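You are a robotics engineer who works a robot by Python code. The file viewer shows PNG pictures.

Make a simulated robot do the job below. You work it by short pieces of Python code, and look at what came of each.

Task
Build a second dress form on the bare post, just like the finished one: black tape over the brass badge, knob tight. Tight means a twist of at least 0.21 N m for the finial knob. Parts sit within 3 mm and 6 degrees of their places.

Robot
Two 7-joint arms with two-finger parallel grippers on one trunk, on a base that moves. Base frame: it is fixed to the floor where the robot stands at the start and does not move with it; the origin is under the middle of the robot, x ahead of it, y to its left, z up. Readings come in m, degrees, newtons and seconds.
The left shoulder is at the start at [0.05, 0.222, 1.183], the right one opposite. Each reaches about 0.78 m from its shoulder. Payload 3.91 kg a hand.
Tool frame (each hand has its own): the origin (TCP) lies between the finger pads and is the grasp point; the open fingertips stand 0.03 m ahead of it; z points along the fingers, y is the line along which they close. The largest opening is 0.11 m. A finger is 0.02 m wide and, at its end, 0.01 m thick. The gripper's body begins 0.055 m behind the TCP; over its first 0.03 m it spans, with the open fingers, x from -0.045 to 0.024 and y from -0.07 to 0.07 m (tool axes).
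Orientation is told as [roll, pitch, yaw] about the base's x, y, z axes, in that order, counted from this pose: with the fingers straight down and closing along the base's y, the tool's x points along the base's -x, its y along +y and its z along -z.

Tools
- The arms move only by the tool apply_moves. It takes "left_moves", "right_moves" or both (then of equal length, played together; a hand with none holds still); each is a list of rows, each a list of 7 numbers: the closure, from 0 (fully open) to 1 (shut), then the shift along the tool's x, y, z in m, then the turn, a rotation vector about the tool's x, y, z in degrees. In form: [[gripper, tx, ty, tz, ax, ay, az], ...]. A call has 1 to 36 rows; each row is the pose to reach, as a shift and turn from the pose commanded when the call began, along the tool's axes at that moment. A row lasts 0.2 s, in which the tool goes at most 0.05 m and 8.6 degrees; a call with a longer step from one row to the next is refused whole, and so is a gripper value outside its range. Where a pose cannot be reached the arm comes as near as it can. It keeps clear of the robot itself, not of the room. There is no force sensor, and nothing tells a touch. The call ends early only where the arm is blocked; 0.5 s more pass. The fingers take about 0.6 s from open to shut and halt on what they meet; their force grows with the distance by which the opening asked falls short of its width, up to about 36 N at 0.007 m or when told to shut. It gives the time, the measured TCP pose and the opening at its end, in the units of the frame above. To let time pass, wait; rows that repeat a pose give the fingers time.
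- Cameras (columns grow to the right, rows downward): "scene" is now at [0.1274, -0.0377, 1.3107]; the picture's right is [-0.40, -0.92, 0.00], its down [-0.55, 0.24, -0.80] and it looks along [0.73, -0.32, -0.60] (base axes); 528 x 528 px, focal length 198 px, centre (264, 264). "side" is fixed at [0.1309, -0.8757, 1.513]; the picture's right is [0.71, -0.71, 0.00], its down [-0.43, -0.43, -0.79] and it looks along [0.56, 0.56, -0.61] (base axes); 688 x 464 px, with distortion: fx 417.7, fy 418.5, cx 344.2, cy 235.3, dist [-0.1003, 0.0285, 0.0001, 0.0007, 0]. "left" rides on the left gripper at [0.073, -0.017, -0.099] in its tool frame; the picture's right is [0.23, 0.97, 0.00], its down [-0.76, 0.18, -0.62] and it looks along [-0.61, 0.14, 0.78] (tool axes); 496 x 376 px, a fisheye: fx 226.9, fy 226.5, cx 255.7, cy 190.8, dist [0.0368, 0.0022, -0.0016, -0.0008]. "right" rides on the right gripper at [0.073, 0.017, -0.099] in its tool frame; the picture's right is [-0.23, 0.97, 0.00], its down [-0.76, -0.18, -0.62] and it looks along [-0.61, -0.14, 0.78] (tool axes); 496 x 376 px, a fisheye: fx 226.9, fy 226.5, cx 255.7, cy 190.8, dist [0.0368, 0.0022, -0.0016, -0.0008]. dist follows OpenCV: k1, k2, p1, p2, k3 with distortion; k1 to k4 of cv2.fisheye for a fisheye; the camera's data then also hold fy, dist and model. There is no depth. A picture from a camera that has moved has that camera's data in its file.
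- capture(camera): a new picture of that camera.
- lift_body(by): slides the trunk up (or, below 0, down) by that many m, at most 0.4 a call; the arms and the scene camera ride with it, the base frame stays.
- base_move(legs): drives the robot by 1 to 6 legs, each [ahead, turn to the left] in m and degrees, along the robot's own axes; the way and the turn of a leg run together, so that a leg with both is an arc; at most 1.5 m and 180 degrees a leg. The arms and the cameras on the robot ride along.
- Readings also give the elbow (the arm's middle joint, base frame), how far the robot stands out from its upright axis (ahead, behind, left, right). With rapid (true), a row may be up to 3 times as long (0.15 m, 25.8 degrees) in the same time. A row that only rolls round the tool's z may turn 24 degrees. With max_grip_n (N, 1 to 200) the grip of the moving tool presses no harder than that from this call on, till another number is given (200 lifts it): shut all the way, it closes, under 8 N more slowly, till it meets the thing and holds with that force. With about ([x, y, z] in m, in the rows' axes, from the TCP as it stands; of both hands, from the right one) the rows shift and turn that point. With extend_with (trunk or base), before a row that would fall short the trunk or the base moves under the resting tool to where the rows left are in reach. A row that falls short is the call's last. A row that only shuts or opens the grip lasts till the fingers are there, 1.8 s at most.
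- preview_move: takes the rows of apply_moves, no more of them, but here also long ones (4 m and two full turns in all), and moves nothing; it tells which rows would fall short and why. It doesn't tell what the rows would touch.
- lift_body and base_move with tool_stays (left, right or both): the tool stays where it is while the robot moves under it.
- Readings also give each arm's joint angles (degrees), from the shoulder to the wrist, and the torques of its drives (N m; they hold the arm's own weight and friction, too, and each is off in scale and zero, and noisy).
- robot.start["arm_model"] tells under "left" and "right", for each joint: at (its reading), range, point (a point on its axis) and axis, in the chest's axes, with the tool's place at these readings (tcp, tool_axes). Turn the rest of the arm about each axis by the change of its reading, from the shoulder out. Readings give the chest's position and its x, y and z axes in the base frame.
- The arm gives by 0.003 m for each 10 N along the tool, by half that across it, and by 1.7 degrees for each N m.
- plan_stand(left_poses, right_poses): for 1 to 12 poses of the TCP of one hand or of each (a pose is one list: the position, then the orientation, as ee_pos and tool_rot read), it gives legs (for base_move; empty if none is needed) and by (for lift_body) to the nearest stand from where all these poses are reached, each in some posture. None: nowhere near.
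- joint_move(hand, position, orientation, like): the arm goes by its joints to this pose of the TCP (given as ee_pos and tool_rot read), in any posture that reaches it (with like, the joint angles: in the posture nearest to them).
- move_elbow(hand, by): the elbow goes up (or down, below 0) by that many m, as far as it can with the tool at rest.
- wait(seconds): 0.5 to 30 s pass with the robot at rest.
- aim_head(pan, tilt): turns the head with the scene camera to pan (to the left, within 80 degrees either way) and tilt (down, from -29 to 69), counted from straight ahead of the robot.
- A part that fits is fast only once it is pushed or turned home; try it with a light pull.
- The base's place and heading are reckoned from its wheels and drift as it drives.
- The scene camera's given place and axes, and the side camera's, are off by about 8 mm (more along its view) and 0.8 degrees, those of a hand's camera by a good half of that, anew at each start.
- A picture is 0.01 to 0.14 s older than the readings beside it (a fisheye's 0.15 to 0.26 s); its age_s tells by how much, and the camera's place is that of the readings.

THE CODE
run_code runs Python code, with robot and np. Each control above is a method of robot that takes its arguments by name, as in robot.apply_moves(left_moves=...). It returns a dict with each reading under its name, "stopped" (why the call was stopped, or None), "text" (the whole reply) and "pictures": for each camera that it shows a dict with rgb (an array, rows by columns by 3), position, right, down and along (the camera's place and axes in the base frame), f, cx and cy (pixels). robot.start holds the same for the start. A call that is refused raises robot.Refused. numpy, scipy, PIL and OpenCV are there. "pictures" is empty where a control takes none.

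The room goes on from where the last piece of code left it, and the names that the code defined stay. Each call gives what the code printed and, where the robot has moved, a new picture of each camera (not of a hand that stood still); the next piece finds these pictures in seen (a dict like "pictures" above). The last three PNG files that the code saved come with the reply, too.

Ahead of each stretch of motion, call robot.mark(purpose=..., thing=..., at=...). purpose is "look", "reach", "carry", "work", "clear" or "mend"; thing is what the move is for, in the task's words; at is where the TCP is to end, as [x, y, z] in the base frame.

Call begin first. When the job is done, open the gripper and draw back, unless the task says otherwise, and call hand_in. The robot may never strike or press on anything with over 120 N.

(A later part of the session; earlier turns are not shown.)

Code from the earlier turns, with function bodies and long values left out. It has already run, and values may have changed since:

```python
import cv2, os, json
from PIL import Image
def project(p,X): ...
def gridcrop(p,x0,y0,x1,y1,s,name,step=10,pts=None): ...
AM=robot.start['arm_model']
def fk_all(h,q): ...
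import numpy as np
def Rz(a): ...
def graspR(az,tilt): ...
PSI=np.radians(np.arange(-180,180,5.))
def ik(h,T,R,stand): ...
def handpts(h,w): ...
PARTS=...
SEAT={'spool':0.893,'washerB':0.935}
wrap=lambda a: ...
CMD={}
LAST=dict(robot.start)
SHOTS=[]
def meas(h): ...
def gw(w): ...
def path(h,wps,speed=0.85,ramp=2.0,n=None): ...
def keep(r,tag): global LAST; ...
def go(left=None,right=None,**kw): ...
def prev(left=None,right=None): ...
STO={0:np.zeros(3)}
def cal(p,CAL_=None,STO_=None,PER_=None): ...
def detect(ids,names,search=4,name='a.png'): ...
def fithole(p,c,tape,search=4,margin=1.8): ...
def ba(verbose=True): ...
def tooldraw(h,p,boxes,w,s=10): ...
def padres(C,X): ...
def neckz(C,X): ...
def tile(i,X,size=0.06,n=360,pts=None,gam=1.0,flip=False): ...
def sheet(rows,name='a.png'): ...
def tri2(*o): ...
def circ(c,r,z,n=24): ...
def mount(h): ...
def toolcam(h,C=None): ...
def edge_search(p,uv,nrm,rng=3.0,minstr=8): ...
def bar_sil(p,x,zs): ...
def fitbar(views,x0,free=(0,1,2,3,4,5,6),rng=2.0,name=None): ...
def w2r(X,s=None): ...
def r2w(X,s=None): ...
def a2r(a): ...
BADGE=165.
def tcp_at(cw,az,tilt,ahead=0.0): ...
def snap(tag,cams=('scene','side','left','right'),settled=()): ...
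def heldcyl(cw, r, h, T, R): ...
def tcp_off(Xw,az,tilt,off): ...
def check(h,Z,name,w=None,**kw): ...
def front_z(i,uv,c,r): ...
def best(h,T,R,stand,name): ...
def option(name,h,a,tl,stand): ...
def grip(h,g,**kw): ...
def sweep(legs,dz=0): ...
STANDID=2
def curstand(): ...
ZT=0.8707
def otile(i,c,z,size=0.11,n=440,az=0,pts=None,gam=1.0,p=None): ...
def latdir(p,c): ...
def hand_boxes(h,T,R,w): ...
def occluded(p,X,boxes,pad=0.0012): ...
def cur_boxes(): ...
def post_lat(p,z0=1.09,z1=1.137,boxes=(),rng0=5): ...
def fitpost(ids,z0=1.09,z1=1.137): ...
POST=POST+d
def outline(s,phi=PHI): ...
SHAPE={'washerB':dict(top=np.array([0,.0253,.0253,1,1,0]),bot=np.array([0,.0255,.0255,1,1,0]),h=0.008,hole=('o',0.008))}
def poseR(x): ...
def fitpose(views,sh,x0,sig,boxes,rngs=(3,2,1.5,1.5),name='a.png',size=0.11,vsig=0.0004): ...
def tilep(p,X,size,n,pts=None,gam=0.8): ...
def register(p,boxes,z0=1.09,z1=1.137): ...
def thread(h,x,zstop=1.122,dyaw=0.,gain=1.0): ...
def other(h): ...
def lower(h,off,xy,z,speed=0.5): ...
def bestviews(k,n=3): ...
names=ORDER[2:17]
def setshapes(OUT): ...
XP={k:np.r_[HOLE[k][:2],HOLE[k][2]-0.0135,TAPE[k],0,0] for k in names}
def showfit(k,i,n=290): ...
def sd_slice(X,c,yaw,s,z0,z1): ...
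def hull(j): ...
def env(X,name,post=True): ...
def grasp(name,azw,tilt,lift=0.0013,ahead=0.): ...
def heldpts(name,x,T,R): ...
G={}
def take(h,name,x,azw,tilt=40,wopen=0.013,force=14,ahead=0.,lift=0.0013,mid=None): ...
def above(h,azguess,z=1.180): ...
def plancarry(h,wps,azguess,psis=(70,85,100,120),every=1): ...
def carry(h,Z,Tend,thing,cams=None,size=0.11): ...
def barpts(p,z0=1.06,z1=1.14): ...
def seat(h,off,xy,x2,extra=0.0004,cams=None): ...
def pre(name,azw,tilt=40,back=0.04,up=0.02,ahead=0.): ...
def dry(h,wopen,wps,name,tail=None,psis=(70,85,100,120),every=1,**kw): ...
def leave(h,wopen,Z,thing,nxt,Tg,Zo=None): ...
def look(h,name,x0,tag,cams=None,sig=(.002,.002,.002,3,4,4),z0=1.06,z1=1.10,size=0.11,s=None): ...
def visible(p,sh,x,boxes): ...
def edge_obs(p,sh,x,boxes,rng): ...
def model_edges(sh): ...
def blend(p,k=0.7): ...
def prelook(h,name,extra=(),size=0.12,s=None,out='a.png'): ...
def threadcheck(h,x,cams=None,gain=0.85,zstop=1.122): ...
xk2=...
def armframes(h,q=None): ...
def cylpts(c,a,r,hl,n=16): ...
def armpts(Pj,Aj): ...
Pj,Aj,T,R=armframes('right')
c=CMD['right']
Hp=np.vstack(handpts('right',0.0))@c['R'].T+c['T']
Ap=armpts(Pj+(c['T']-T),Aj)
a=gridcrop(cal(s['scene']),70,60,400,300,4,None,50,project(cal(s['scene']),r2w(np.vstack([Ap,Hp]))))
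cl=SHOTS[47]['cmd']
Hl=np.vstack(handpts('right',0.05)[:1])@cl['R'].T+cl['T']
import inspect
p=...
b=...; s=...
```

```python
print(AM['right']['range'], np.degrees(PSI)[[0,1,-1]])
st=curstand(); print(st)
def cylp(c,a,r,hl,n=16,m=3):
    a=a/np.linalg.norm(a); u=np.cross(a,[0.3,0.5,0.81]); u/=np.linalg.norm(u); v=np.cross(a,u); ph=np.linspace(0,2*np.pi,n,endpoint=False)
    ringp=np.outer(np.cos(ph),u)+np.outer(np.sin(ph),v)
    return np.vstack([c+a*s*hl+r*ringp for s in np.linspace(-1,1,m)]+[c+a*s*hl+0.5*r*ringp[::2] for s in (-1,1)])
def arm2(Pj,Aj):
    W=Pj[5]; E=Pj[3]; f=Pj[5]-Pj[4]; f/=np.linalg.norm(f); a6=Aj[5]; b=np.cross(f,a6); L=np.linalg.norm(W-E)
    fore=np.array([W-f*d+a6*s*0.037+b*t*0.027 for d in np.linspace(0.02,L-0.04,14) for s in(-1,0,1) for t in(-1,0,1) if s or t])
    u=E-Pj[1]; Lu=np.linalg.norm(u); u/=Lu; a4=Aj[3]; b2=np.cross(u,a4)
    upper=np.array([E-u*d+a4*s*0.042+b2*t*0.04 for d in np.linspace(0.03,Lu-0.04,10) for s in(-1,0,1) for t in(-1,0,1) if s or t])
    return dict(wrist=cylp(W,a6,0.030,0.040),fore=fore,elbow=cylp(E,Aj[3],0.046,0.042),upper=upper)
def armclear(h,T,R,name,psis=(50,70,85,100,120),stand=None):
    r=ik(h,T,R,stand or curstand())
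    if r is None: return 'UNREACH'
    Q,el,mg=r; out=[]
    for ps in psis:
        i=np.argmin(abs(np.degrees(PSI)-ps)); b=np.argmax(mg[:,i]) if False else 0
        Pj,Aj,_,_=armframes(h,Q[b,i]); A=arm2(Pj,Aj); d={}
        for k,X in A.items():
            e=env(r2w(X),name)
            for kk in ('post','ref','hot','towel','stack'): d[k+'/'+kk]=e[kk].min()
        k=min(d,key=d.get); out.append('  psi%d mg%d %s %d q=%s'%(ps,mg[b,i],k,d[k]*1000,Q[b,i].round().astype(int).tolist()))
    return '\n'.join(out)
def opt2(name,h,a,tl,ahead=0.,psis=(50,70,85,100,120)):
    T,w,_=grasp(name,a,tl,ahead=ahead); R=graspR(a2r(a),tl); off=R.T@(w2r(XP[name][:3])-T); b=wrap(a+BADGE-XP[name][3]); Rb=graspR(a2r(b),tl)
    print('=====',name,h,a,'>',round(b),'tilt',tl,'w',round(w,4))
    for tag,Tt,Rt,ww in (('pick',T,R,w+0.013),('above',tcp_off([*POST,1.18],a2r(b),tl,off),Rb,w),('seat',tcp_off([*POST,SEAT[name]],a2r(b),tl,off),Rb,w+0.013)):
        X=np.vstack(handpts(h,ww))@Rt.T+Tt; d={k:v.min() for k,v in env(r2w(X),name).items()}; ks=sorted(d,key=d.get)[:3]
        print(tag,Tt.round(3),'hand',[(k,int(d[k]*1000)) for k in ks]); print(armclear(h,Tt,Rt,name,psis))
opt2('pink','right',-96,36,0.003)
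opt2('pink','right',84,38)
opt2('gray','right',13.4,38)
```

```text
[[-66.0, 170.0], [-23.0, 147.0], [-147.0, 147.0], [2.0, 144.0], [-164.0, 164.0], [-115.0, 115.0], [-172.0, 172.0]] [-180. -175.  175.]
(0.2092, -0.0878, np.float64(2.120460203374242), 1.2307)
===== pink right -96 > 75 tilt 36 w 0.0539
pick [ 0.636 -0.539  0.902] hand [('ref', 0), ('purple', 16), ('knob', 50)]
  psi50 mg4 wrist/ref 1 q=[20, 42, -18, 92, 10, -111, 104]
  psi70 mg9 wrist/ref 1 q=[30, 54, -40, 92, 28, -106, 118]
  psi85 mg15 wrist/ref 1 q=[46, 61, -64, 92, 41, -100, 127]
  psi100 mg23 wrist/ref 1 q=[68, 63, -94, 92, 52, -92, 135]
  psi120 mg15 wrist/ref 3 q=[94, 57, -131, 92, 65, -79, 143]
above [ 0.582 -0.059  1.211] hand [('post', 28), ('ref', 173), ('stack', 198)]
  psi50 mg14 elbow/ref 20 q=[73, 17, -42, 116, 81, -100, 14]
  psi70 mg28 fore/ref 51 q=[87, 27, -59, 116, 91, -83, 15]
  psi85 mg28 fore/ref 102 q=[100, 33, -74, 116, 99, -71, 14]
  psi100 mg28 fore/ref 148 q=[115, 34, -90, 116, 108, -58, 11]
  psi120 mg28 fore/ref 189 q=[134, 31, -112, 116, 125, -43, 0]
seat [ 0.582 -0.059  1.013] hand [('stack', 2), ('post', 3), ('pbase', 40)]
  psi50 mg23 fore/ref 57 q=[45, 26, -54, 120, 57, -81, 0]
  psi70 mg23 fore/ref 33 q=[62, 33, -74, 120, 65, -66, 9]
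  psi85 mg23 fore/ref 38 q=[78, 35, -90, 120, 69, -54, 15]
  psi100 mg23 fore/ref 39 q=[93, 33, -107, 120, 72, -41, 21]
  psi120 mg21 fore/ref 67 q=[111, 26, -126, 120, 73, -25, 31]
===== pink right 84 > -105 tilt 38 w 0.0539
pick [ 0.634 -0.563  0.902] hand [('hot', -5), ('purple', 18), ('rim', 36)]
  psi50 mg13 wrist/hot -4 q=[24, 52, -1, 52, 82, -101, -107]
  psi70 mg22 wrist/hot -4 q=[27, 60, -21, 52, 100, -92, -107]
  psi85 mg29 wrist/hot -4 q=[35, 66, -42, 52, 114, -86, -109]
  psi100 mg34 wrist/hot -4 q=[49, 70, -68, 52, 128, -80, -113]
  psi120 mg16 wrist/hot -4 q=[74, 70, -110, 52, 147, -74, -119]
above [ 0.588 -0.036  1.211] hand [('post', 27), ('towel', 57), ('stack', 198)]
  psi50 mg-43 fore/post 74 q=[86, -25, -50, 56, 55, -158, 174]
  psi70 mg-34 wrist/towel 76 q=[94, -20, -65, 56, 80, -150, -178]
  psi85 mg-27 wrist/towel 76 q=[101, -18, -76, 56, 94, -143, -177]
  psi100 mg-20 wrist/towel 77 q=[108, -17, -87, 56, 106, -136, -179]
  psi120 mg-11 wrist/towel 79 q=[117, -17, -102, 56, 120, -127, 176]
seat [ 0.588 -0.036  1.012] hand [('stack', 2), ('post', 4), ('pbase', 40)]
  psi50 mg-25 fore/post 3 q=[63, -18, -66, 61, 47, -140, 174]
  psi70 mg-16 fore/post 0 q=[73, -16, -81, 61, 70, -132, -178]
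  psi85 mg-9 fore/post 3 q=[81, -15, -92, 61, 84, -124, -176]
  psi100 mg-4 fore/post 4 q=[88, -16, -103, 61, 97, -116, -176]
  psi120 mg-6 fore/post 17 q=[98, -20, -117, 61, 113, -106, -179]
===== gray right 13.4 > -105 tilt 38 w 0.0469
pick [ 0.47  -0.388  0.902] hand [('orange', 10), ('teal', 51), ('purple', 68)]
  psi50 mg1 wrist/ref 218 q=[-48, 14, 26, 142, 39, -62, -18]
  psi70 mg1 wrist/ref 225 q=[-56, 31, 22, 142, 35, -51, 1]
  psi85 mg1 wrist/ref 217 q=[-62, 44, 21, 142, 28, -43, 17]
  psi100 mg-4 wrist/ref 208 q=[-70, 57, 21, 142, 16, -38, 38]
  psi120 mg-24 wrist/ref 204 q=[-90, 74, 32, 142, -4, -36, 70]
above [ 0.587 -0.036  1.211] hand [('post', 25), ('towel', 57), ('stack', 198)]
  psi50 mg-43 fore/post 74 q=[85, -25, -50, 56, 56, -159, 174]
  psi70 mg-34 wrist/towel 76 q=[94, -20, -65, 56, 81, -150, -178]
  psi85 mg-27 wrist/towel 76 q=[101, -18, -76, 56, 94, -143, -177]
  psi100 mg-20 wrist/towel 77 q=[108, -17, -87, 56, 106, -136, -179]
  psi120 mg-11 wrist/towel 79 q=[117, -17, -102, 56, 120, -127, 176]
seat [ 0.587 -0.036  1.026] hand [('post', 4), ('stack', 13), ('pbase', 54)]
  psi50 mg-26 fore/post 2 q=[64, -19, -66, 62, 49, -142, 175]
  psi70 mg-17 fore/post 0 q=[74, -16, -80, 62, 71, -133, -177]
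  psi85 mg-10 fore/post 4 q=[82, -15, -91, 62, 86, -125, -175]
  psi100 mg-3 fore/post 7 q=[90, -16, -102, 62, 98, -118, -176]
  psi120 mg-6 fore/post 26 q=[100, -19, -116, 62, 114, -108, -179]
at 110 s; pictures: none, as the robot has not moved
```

```python
def check2(h,Z,name,w=None,held=None,psis=(70,85,100,115),every=1,stand=None):
    stand=stand or curstand(); Z=np.array(Z).copy()
    if w is not None: Z[Z[:,5]>gw(w),5]=gw(w)
    idx=[np.argmin(abs(np.degrees(PSI)-p)) for p in psis]
    for j,z in enumerate(Z):
        if j%every and j!=len(Z)-1: continue
        R=graspR(z[3],z[4]); X=np.vstack(handpts(h,0.11*(1-z[5])))@R.T+z[:3]
        d={k:v.min() for k,v in env(r2w(X),name).items()}; ks=sorted(d,key=d.get)[:2]; s='%2d %s %4d %2d '%(j,z[:3].round(3),z[3],z[4])+' '.join('%s %d'%(k,d[k]*1000) for k in ks)+' tab %d'%((X[:,2].min()-ZT)*1000)
        if held is not None:
            Y=held@R.T+z[:3]; d={k:v.min() for k,v in env(r2w(Y),name).items()}; k=min(d,key=d.get); s+=' held:%s %d'%(k,d[k]*1000)
        r=ik(h,z[:3],R,stand)
        if r is None: s+=' UNREACH'
        else:
            Q,el,mg=r; c=[]
            for i in idx:
                Pj,Aj,_,_=armframes(h,Q[0,i]); e=env(r2w(np.vstack(list(arm2(Pj,Aj).values()))),name); c.append(min(e[k].min() for k in ('post','ref','hot','towel','stack')))
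            s+=' | q4 %d q6 %d q7 %d mg %s arm %s'%(Q[0,0,3],Q[0,idx[2],5],Q[0,idx[2],6],mg[0,idx].round().astype(int),(np.array(c)*1000).round().astype(int))
        print(s)
azp=a2r(-96.13)
Tg,w,u0=grasp('pink',-96.13,0); print(Tg,w,u0,azp)
Tp=Tg+[0,0,0.055]
g=gw(0.072)
Z=path('right',[((0.590,-0.17,1.255),112,30,0.7),((0.585,-0.38,1.262),25,22,g),((0.605,-0.53,1.13),-58,8,g),(Tp,azp,0,g)],speed=0.92,ramp=2.5)
check2('right',np.vstack([Z,np.r_[Tg,azp,0,g]]),'pink',every=2); prev(right=np.vstack([Z,np.r_[Tg,azp,0,g]]))
```

```text
[ 0.6349 -0.552   0.902 ] 0.05386230941310408 2.2025802206644604e-08 -96.08562016707094
 0 [ 0.596 -0.053  1.212]  163 37 post 17 towel 178 tab 311 | q4 67 q6 -103 q7 -95 mg [ 0  6 12  9] arm [ 40  60 106 143]
 2 [ 0.594 -0.08   1.226]  150 35 post 34 ref 174 tab 325 | q4 77 q6 -96 q7 -85 mg [ 5 13 19  8] arm [ 32  77 118 154]
 4 [ 0.592 -0.116  1.242]  135 33 post 66 ref 127 tab 340 | q4 87 q6 -89 q7 -71 mg [11 19 20  8] arm [ 60 103 141 170]
 6 [ 0.591 -0.152  1.253]  119 30 post 97 ref 113 tab 350 | q4 96 q6 -83 q7 -59 mg [15 24 21 10] arm [ 93 131 162 183]
 8 [ 0.589 -0.188  1.256]  104 29 ref 107 post 132 tab 354 | q4 103 q6 -79 q7 -46 mg [17 27 24 12] arm [125 157 168 189]
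10 [ 0.588 -0.227  1.258]   88 27 ref 116 post 170 tab 356 | q4 108 q6 -77 q7 -34 mg [18 29 27 15] arm [150 149 163 192]
12 [ 0.587 -0.267  1.26 ]   72 26 ref 73 post 200 tab 357 | q4 112 q6 -75 q7 -23 mg [18 29 20  4] arm [143 149 175 203]
14 [ 0.586 -0.306  1.261]   57 25 ref 40 post 228 tab 358 | q4 115 q6 -75 q7 -11 mg [18 29  7 -7] arm [143 163 197 218]
16 [ 0.585 -0.343  1.262]   41 23 ref 42 post 257 tab 359 | q4 116 q6 -76 q7 0 mg [  16   21   -5 -109] arm [151 179 212 233]
18 [ 0.585 -0.378  1.262]   26 22 ref 62 hot 249 tab 359 | q4 116 q6 -79 q7 11 mg [  12   10 -112 -104] arm [160 188 215 242]
20 [ 0.586 -0.411  1.257]   10 20 ref 53 hot 227 tab 354 | q4 115 q6 -82 q7 24 mg [   9    4 -108 -103] arm [163 186 211 234]
22 [ 0.588 -0.444  1.24 ]   -5 17 ref 52 hot 205 tab 337 | q4 114 q6 -84 q7 36 mg [   5    2 -108 -103] arm [161 179 198 217]
24 [ 0.592 -0.476  1.215]  -20 15 ref 75 hot 175 tab 312 | q4 112 q6 -87 q7 48 mg [   3    4 -110 -106] arm [153 165 178 194]
26 [ 0.597 -0.503  1.183]  -36 12 ref 89 hot 150 tab 280 | q4 109 q6 -88 q7 60 mg [   2    9 -114 -111] arm [142 149 158 169]
28 [ 0.602 -0.524  1.146]  -51  9 ref 99 hot 135 tab 244 | q4 106 q6 -88 q7 73 mg [  2  14 -19 -32] arm [129 132 139 147]
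30 [ 0.61  -0.537  1.102]  -66  6 ref 69 hot 125 tab 200 | q4 102 q6 -87 q7 86 mg [  4  16 -12 -29] arm [119 118 122 129]
32 [ 0.622 -0.547  1.032]  -82  3 ref 63 knob 108 tab 130 | q4 96 q6 -82 q7 98 mg [ 11  22  12 -18] arm [109 105 106 110]
34 [ 0.633 -0.552  0.965]  -94  0 purple 53 knob 56 tab 64 | q4 89 q6 -76 q7 107 mg [18 28 39  0] arm [105  99  97  99]
36 [ 0.635 -0.552  0.902]  -96  0 purple 14 knob 47 tab 1 | q4 83 q6 -70 q7 107 mg [25 34 44 20] arm [108 101  98  98]
37 rows: every row is in reach
at 110 s; pictures: scene, side
```

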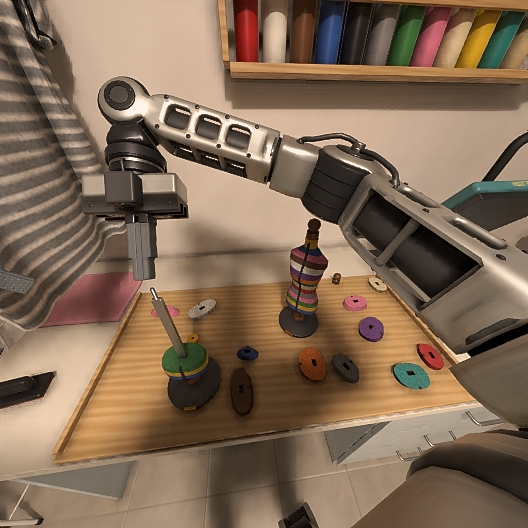

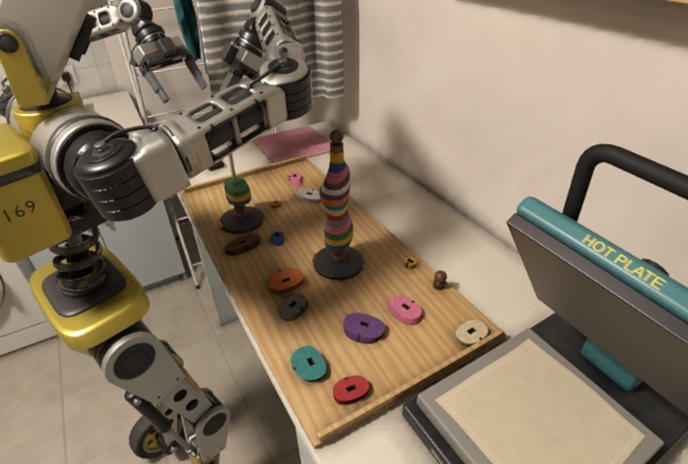

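```python
robot.mark(purpose='mend',thing='pink hip slice',at=list(Tg))
go(right=Z)
x,s=prelook('right','pink',extra=('side',))
print(x,XP['pink'])
```

```text
right at [ 0.6345 -0.5512  0.9558] az,tilt [-96.   0.] err mm [-0.4  0.8 -1.2] rot [0.04 0.4  0.09] w 0.0712 q [93.8, 76.9, -111.0, 87.7, 91.7, -73.1, 108.5] elbow [0.3598, -0.5921, 1.2288] chest [0.2078, -0.087, 1.2328]
right #93 TCP by camera data - cmd mm [-0.   1.8  0.2] [-0.05  0.44  0.09]
fit-x0: mm [-1.2 -0.5  0. ] deg [ 0.4  0.  -0. ] sd [0.5 0.5 0.3] [0.5 0.2 0.2] [(93, 119, 0.17), (94, 100, 0.16)]
[ 0.6322 -0.5532  0.8707 -5.6852  0.0355 -0.0215] [ 0.6334 -0.5527  0.8707 -6.1284  0.      0.    ]
at 118 s; pictures: scene, right, side, a.png
```

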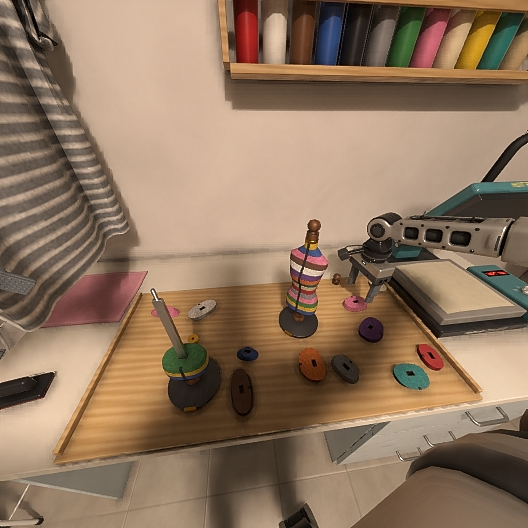

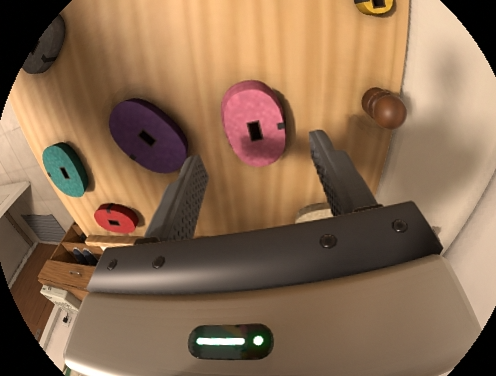

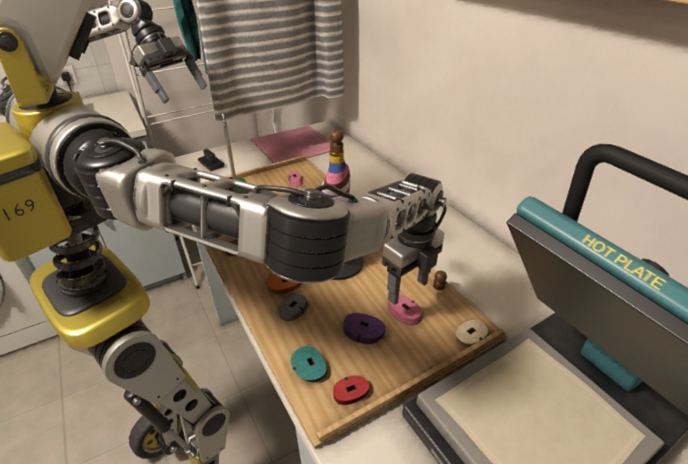

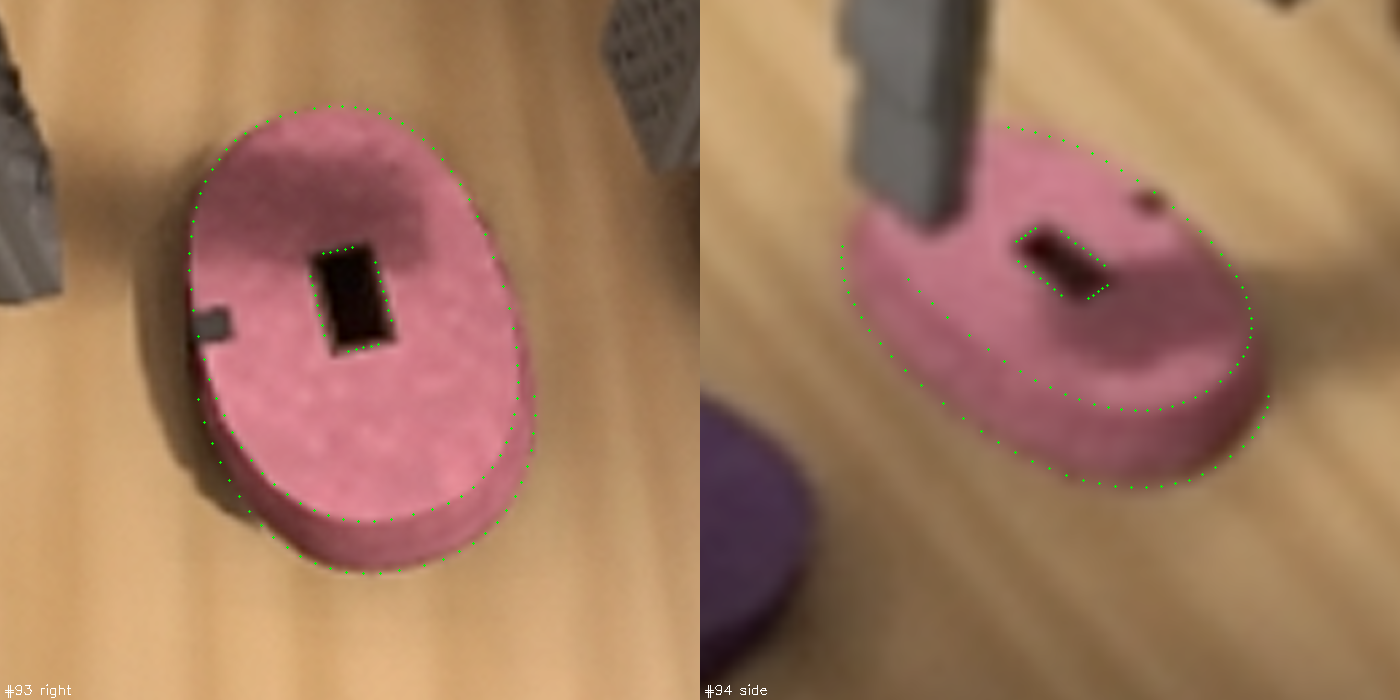

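```python
take('right','pink',x,x[3]-90,tilt=0,wopen=0.014,force=14,lift=0.0010,mid=np.array([0,0,0.016]))
c=CMD['right']; T0=c['T'].copy(); az0=c['az']
robot.mark(purpose='carry',thing='pink hip slice',at=list(T0+[0.002,-0.004,0]))
go(right=path('right',[(T0+[0,0,0.006],az0+6,0,1),(T0+[0.002,-0.004,0.011],-42,0,1)],speed=0.9))
s=snap('pink lifted',('right','side'))
c=CMD['right']; x0=np.r_[r2w(c['T']+c['R']@G['right']['off']),c['az']+G['right']['dyaw'],0,0]; print(x0)
x=fitpose([blend(p) for p in s.values()],SHAPE['pink'],x0,(.002,.002,.003,3,4,4),cur_boxes(),size=0.12)
```

```text
right at [ 0.6332 -0.5532  0.9033] az,tilt [-95.5   0.1] err mm [-1.  -1.   1.6] rot [-0.09  0.11  0.14] w 0.0684 q [89.5, 73.7, -116.6, 84.1, 92.8, -63.1, 107.4] elbow [0.3771, -0.5863, 1.2215] chest [0.2073, -0.0877, 1.2311]
right at [ 0.6332 -0.5528  0.9033] az,tilt [-95.5  -0. ] err mm [-1.  -0.6  1.6] rot [0.01 0.1  0.14] w 0.0529 q [89.5, 73.8, -116.5, 84.2, 92.8, -63.1, 107.4] elbow [0.3771, -0.5863, 1.2215] chest [0.2075, -0.0878, 1.231]
expected width 0.0539
right at [ 0.6344 -0.5556  0.9128] az,tilt [-42.2  -0.2] err mm [-1.8  0.6  0.1] rot [ 0.21  0.08 -0.2 ] w 0.0528 q [90.2, 74.3, -115.3, 83.9, 93.1, -65.1, 53.0] elbow [0.3721, -0.5837, 1.2213] chest [0.2078, -0.0879, 1.2313]
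right #95 TCP by camera data - cmd mm [-0.  -0.7 -0.5] [ 0.17  0.22 -0.04]
[ 0.6344 -0.5563  0.8817 47.7783  0.      0.    ]
fit-x0: mm [ 0.8  0.3 -0.6] deg [-0.6  0.1  0.2] sd [0.6 0.6 0.6] [0.5 0.7 0.5] [(95, 110, 0.33), (96, 56, 0.11)]
at 123 s; pictures: scene, right, side, a.png
```

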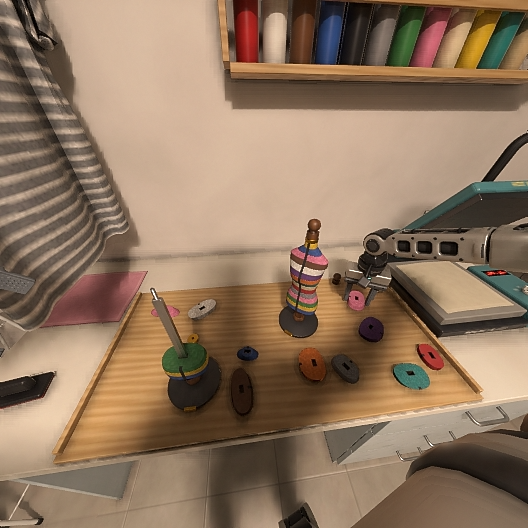

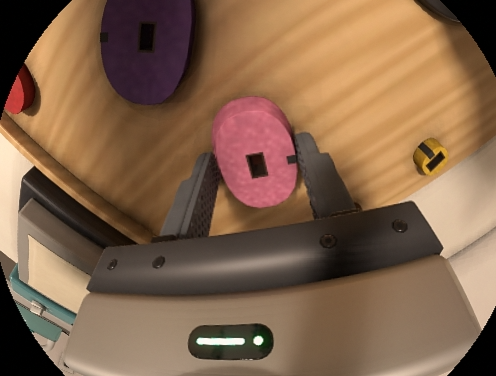

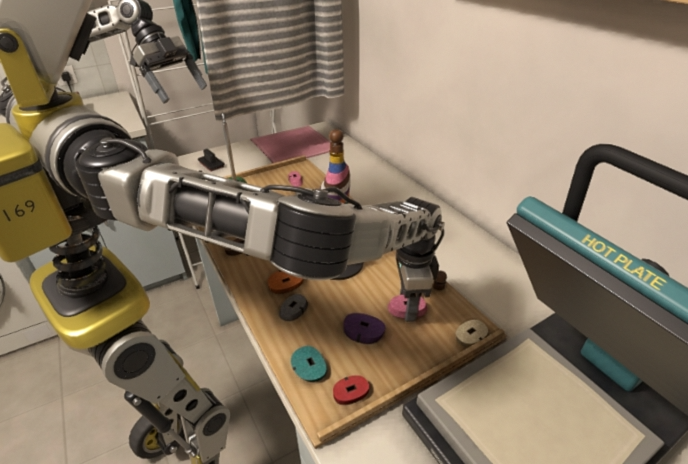

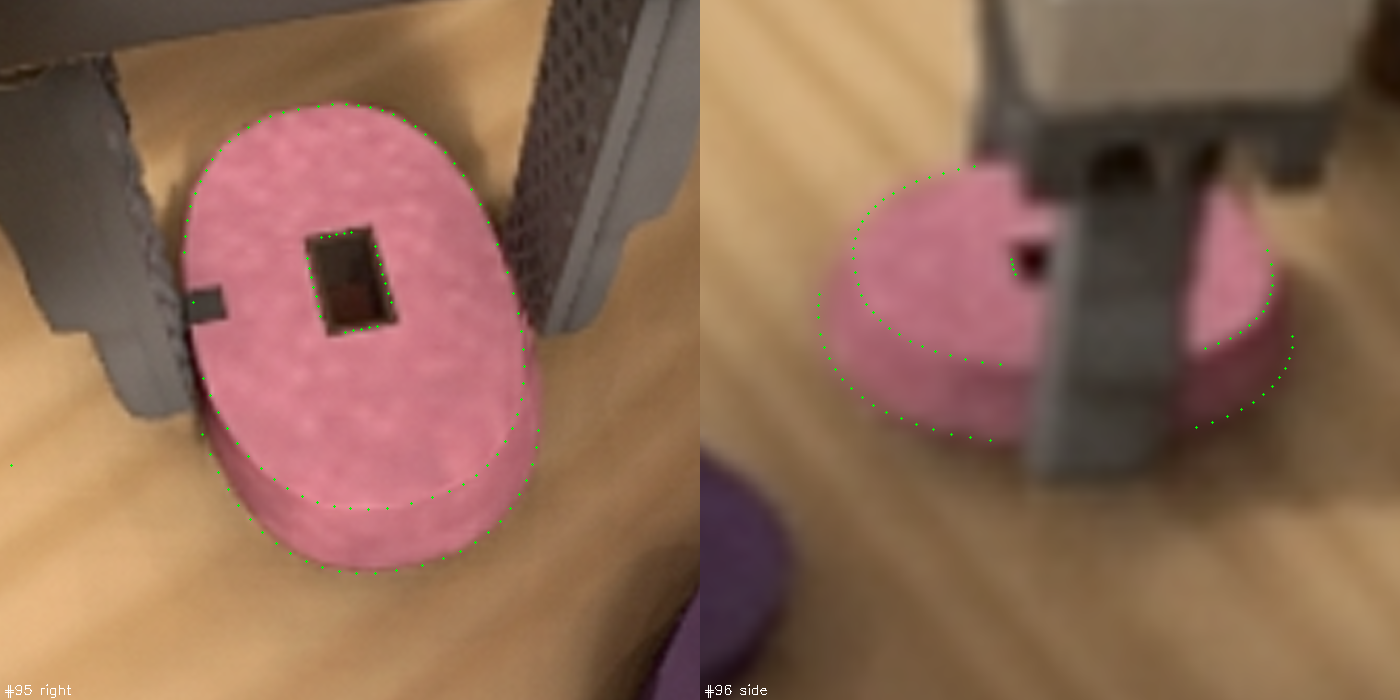

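```python
c=CMD['right']; Td=np.r_[c['T'][:2],T0[2]+0.0002]
xn=np.r_[0.5*(x[:2]+x0[:2]),ZT,0.5*(x[3]+x0[3]),0,0]
PARTS['pink']=(xn[0],xn[1],xn[3])+PARTS['pink'][3:]; XP['pink']=xn
def retilt(h,name,tilt=38,wopen=0.009,force=14,ahead=0.,lift=0.0012,dry=False):
    c=CMD[h]; azw=c['az']+np.degrees(STO[STANDID][2]); Z=[]; w=grasp(name,azw,tilt)[1]; g=gw(w+wopen); n=int(np.ceil((tilt-c['tilt'])/7.5))+1
    k=np.arange(n)+0.5; v=np.minimum(1,np.minimum(k,n-k)/1.2); v=np.cumsum(v)/v.sum()
    for u in v:
        t=c['tilt']+u*(tilt-c['tilt']); T=grasp(name,azw,t,lift+0.003*np.sin(np.pi*u),ahead*u)[0]; Z.append(np.r_[T,c['az'],t,g])
    if dry: check2(h,Z,name); return
    grip(h,g); go(**{h:Z}); grip(h,1.0,max_grip_n=force); c=CMD[h]
    G[h]=dict(name=name,w=w,off=c['R'].T@(w2r(XP[name][:3])-c['T']),dyaw=XP[name][3]-c['az'],held=heldpts(name,XP[name],c['T'],c['R']),tilt=tilt); print('expected width',w)
retilt('right','pink',dry=True)
```

```text
Traceback (most recent call last):
  File "code101", line 12, in <module>
    retilt('right','pink',dry=True)
    ~~~~~~^^^^^^^^^^^^^^^^^^^^^^^^^
  File "code101", line 9, in retilt
    if dry: check2(h,Z,name); return
            ~~~~~~^^^^^^^^^^
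  File "code98", line 11, in check2
    r=ik(h,z[:3],R,stand)
ValueError: Expected `matrix` to have shape (3, 3) or (N, 3, 3), got (72, 3)
at 123 s; pictures: none, as the robot has not moved
```

```python
import dis, traceback
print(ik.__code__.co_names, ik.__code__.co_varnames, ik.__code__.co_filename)
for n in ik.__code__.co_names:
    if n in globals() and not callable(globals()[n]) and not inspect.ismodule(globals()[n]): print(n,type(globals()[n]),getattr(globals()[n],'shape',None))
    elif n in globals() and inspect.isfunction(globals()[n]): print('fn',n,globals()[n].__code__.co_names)
try: ik('right',CMD['right']['T'],CMD['right']['R'],curstand())
except Exception: traceback.print_exc()
```

```text
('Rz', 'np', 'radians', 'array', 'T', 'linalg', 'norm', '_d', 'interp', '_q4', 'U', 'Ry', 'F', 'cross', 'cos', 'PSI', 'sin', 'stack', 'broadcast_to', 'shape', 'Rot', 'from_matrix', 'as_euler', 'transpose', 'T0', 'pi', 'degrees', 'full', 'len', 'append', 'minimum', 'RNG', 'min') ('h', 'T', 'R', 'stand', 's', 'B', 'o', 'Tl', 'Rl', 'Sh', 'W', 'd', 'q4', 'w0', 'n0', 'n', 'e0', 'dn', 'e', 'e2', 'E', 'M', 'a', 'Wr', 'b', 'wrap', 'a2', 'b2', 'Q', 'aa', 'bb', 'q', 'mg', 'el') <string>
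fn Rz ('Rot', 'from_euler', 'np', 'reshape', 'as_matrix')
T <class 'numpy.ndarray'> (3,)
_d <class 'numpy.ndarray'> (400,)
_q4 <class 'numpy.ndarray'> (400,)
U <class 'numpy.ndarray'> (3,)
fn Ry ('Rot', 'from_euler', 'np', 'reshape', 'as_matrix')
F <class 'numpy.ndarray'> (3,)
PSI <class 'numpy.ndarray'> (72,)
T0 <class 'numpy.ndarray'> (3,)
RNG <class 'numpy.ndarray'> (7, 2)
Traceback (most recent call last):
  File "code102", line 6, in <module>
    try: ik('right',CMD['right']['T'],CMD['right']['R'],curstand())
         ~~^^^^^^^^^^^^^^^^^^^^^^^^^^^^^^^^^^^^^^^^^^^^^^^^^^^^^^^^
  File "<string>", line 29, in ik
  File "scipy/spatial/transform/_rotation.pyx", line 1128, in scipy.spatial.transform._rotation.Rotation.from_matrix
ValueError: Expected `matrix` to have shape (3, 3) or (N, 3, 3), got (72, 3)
at 123 s; pictures: none, as the robot has not moved
```

```python
Tgrasp0=T0.copy()
R00=fk_all('right',np.zeros(7))[3]; print(R00.round(3), fk_all('left',np.zeros(7))[3].round(3))
for cand in (np.round(R00),np.round(R00).T):
    T0=cand
    for h in ('right','left'):
        Q,el,mg=ik(h,*meas(h),curstand()); d=np.abs((Q-np.array(LAST[h+'_joint angles'])+180)%360-180).max(-1); i=np.unravel_index(d.argmin(),d.shape); print(h,i,d.min(),Q[i].round(1),LAST[h+'_joint angles'])
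T0=np.round(R00)
# shield the helper's constants from later reuse of their names
import types
_ikg={k:globals()[k] for k in ik.__code__.co_names if k in globals()}; _ikg['__builtins__']=__builtins__
ik=types.FunctionType(ik.__code__,_ikg,'ik',ik.__defaults__)
Q,el,mg=ik('right',*meas('right'),curstand()); print(Q[0,np.argmin(abs(np.degrees(PSI)-100))])
retilt('right','pink',dry=True)
```

```text
[[-1.  0.  0.]
 [ 0.  1.  0.]
 [-0.  0. -1.]] [[-1. -0. -0.]
 [-0.  1. -0.]
 [ 0. -0. -1.]]
right (np.int64(0), np.int64(58)) 1.5396163080968392 [  91.4   74.2 -116.8   83.8   93.6  -64.8   52.9] [90.2, 74.3, -115.3, 83.9, 93.1, -65.1, 53.0]
left (np.int64(0), np.int64(54)) 7.0543318790441845 [ 127.    70.1 -105.2  120.2  131.   -68.6  -33.9] [120.8, 70.6, -98.1, 120.3, 129.3, -70.3, -32.5]
right (np.int64(0), np.int64(58)) 1.5396163080968392 [  91.4   74.2 -116.8   83.8   93.6  -64.8   52.9] [90.2, 74.3, -115.3, 83.9, 93.1, -65.1, 53.0]
left (np.int64(0), np.int64(54)) 7.0543318790441845 [ 127.    70.1 -105.2  120.2  131.   -68.6  -33.9] [120.8, 70.6, -98.1, 120.3, 129.3, -70.3, -32.5]
[ 66.5404  75.5073 -85.2593  83.7947  86.2581 -71.5431  52.9375]
 0 [ 0.637 -0.556  0.903]  -42  2 purple 43 knob 58 tab 1 | q4 85 q6 -68 q7 55 mg [27 36 46 19] arm [109 102  98  98]
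 1 [ 0.636 -0.556  0.904]  -42  9 purple 44 knob 61 tab 2 | q4 91 q6 -65 q7 61 mg [30 39 49 15] arm [112 111 106 105]
 2 [ 0.636 -0.556  0.906]  -42 15 purple 45 knob 58 tab 3 | q4 96 q6 -63 q7 68 mg [33 42 47 11] arm [97 96 96 96]
 3 [ 0.635 -0.554  0.906]  -42 22 purple 44 knob 57 tab 3 | q4 101 q6 -61 q7 75 mg [36 42 42  9] arm [85 85 87 90]
 4 [ 0.632 -0.552  0.905]  -42 28 purple 40 knob 58 tab 3 | q4 105 q6 -61 q7 83 mg [38 38 38  9] arm [78 82 87 94]
 5 [ 0.63  -0.55   0.903]  -42 35 purple 35 knob 59 tab 1 | q4 109 q6 -61 q7 90 mg [35 35 35 13] arm [81 87 92 91]
 6 [ 0.629 -0.549  0.902]  -42 38 purple 33 gray 54 tab 1 | q4 110 q6 -62 q7 93 mg [34 34 34 16] arm [83 91 92 85]
at 123 s; pictures: none, as the robot has not moved
```

```python
go(right=path('right',[(Td,CMD['right']['az'],0,1)],speed=0.25,ramp=1.5))
robot.mark(purpose='reach',thing='pink hip slice',at=list(grasp('pink',-42,38)[0]))
retilt('right','pink')
c=CMD['right']
robot.mark(purpose='carry',thing='pink hip slice',at=list(above('right',75)[0]))
go(right=path('right',[(c['T']+[0,0,0.02],c['az'],38,1)],speed=0.5,ramp=1.5))
s=snap('pink lifted',('right','side'))
def heldx(h):
    c=CMD[h]; return np.r_[r2w(c['T']+c['R']@G[h]['off']),c['az']+G[h]['dyaw'],0,0]
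x0=heldx('right'); print(x0)
x=fitpose([blend(p) for p in s.values()],SHAPE['pink'],x0,(.002,.002,.003,3,4,4),cur_boxes(),size=0.12)
```

```text
right at [ 0.635  -0.5556  0.902 ] az,tilt [-42.3  -0.2] err mm [-1.2  0.6  0.1] rot [ 0.21  0.08 -0.3 ] w 0.0528 q [88.6, 73.5, -115.5, 82.8, 93.4, -63.4, 52.9] elbow [0.3787, -0.5876, 1.2198] chest [0.2078, -0.0879, 1.2313]
right at [ 0.6351 -0.5556  0.902 ] az,tilt [-42.3  -0.2] err mm [-1.1  0.6  0.1] rot [ 0.21  0.08 -0.3 ] w 0.0629 q [88.6, 73.5, -115.5, 82.8, 93.4, -63.4, 52.9] elbow [0.3787, -0.5876, 1.2198] chest [0.2077, -0.0879, 1.2313]
right at [ 0.627  -0.5487  0.9015] az,tilt [-42.3  38.2] err mm [-1.6  0.1 -0. ] rot [-0.19 -0.1  -0.26] w 0.0629 q [82.8, 81.1, -119.4, 110.9, 28.3, -58.1, 104.8] elbow [0.3419, -0.5977, 1.2152] chest [0.2076, -0.0878, 1.2313]
right at [ 0.6268 -0.5488  0.9016] az,tilt [-42.2  37.9] err mm [-1.8  0.   0.1] rot [-0.11  0.23 -0.18] w 0.0525 q [82.8, 81.1, -119.3, 110.9, 28.8, -58.1, 104.2] elbow [0.3419, -0.5977, 1.2152] chest [0.2076, -0.0877, 1.2313]
expected width 0.05387514031882168
right at [ 0.6277 -0.548   0.9215] az,tilt [-42.   38.1] err mm [-0.9  0.8 -0. ] rot [-0.07 -0.07 -0.  ] w 0.051 q [84.7, 83.4, -117.4, 113.2, 31.0, -60.1, 100.8] elbow [0.3273, -0.5977, 1.2201] chest [0.2078, -0.088, 1.2313]
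right #97 TCP by camera data - cmd mm [-1.7  1.1 -0.9] [-0.2  -0.03 -0.08]
[ 0.6349 -0.5562  0.8907 47.4864  0.      0.    ]
fit-x0: mm [ 0.6 -2.3 -1.3] deg [-0.7 -0.  -1. ] sd [0.7 0.7 0.6] [0.9 0.5 0.5] [(97, 66, 0.5), (98, 22, 0.23)]
at 128 s; pictures: scene, right, side, a.png
```

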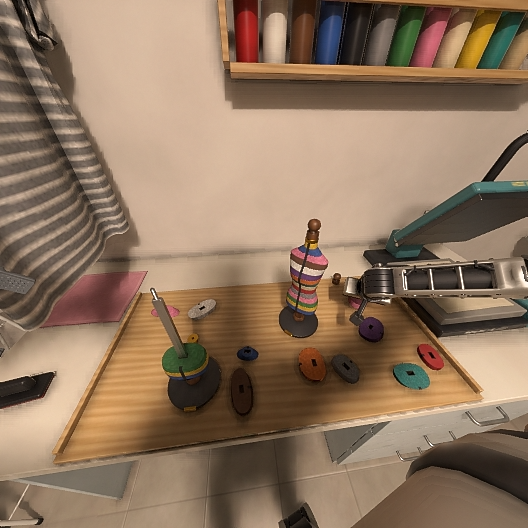

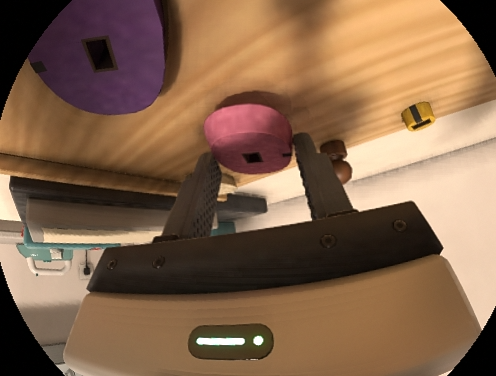

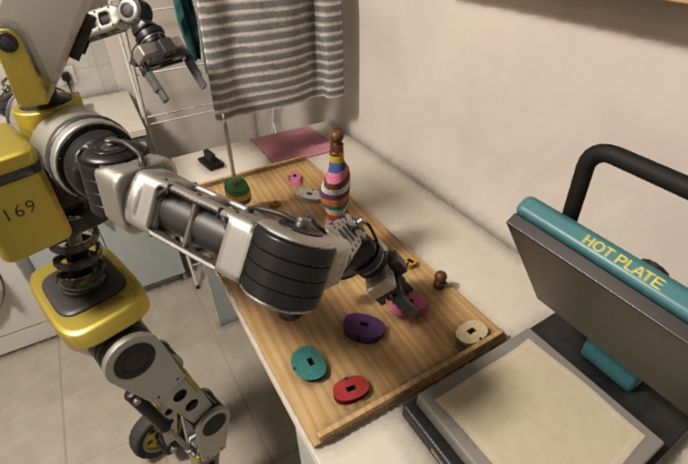

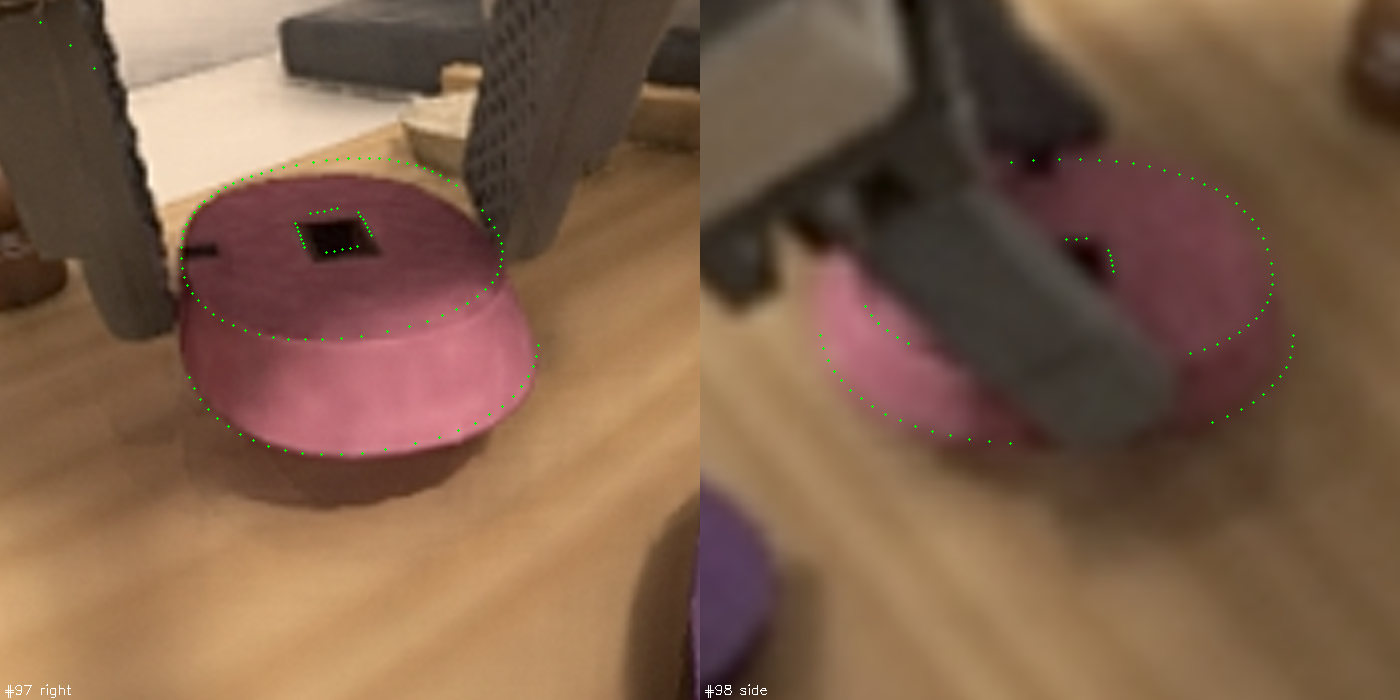

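```python
r=robot.capture(camera='right'); print({k:v for k,v in r.items() if k not in('pictures',)})
print([p.get('w') for p in SHOTS[-2:]])
s=snap('pink lifted 2',('right','side'))
x=fitpose([blend(p) for p in s.values()],SHAPE['pink'],x0-[0,0,0.004,0,0,0],(.002,.002,.006,3,8,8),cur_boxes(),rngs=(8,6,4,3,2,1.5),size=0.12)
```

```text
{'stopped': None, 'text': 'taken', 'taken': ''}
[0.051, None]
right #99 TCP by camera data - cmd mm [-1.7  1.1 -0.9] [-0.2  -0.03 -0.08]
fit-x0: mm [ 1.8 -1.6  1.2] deg [ 0.8  4.6 -4. ] sd [0.6 0.6 0.6] [0.7 0.4 0.3] [(99, 107, 0.2), (100, 21, 0.27)]
at 128 s; pictures: a.png
```

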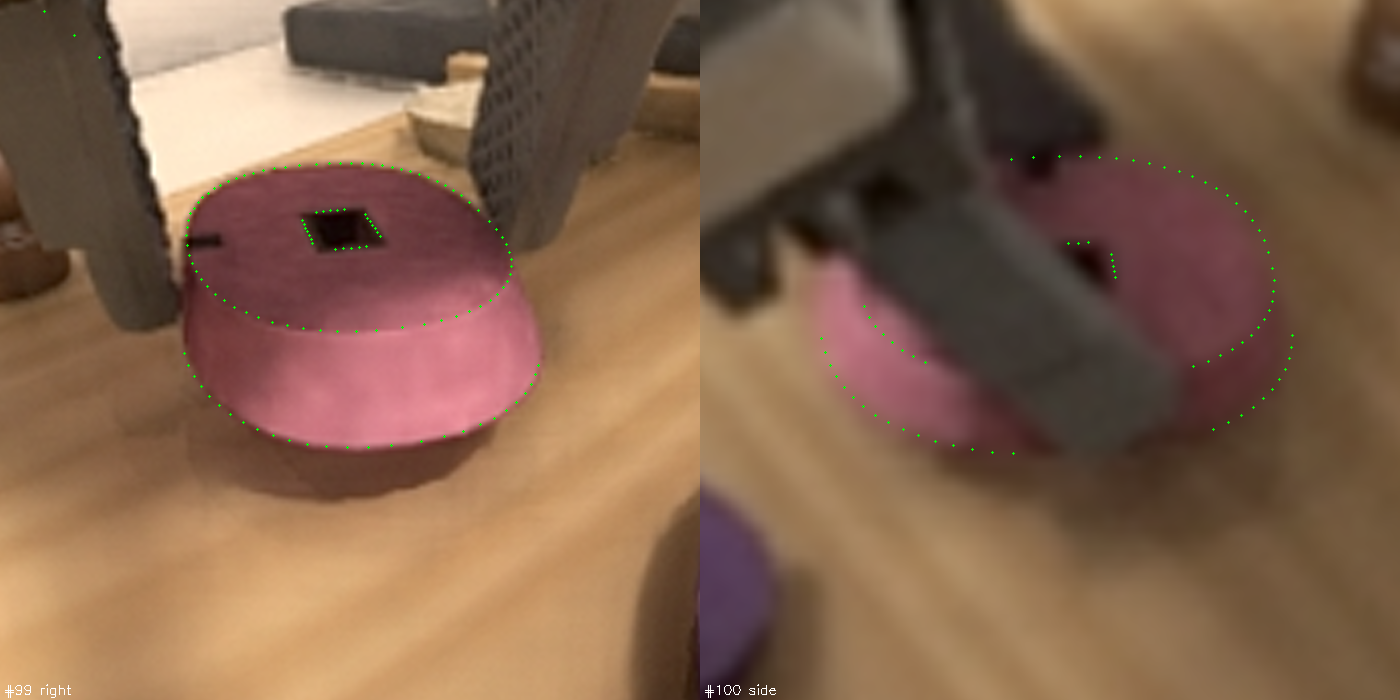

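```python
for k in range(3):
    r=robot.wait(seconds=2); keep(r,''); print(r['right_gripper_width'])
    if r['right_gripper_width']<0.0500: break
s=snap('pink lifted 3',('right','side'))
x=fitpose([blend(p) for p in s.values()],SHAPE['pink'],x,(.002,.002,.004,3,8,8),cur_boxes(),rngs=(4,3,2,1.5),size=0.12); print(x,x0)
p=s['right']; im=cv2.resize(p['rgb'][110:250,140:370],None,fx=6,fy=6,interpolation=cv2.INTER_CUBIC); Image.fromarray((255*(im/255.)**0.6).astype(np.uint8)).save('b.png')
```

```text
0.051
0.051
0.051
right #101 TCP by camera data - cmd mm [-1.8  1.1 -1.2] [-0.21 -0.01 -0.07]
fit-x0: mm [ 0.1 -0.2 -0.2] deg [ 0.3 -0.1  0. ] sd [0.6 0.6 0.6] [0.7 0.4 0.3] [(101, 107, 0.16), (102, 25, 0.22)]
[ 0.6368 -0.558   0.8876 48.5511  4.491  -3.9562] [ 0.6349 -0.5562  0.8907 47.4864  0.      0.    ]
at 134 s; pictures: scene, side, a.png, b.png
```

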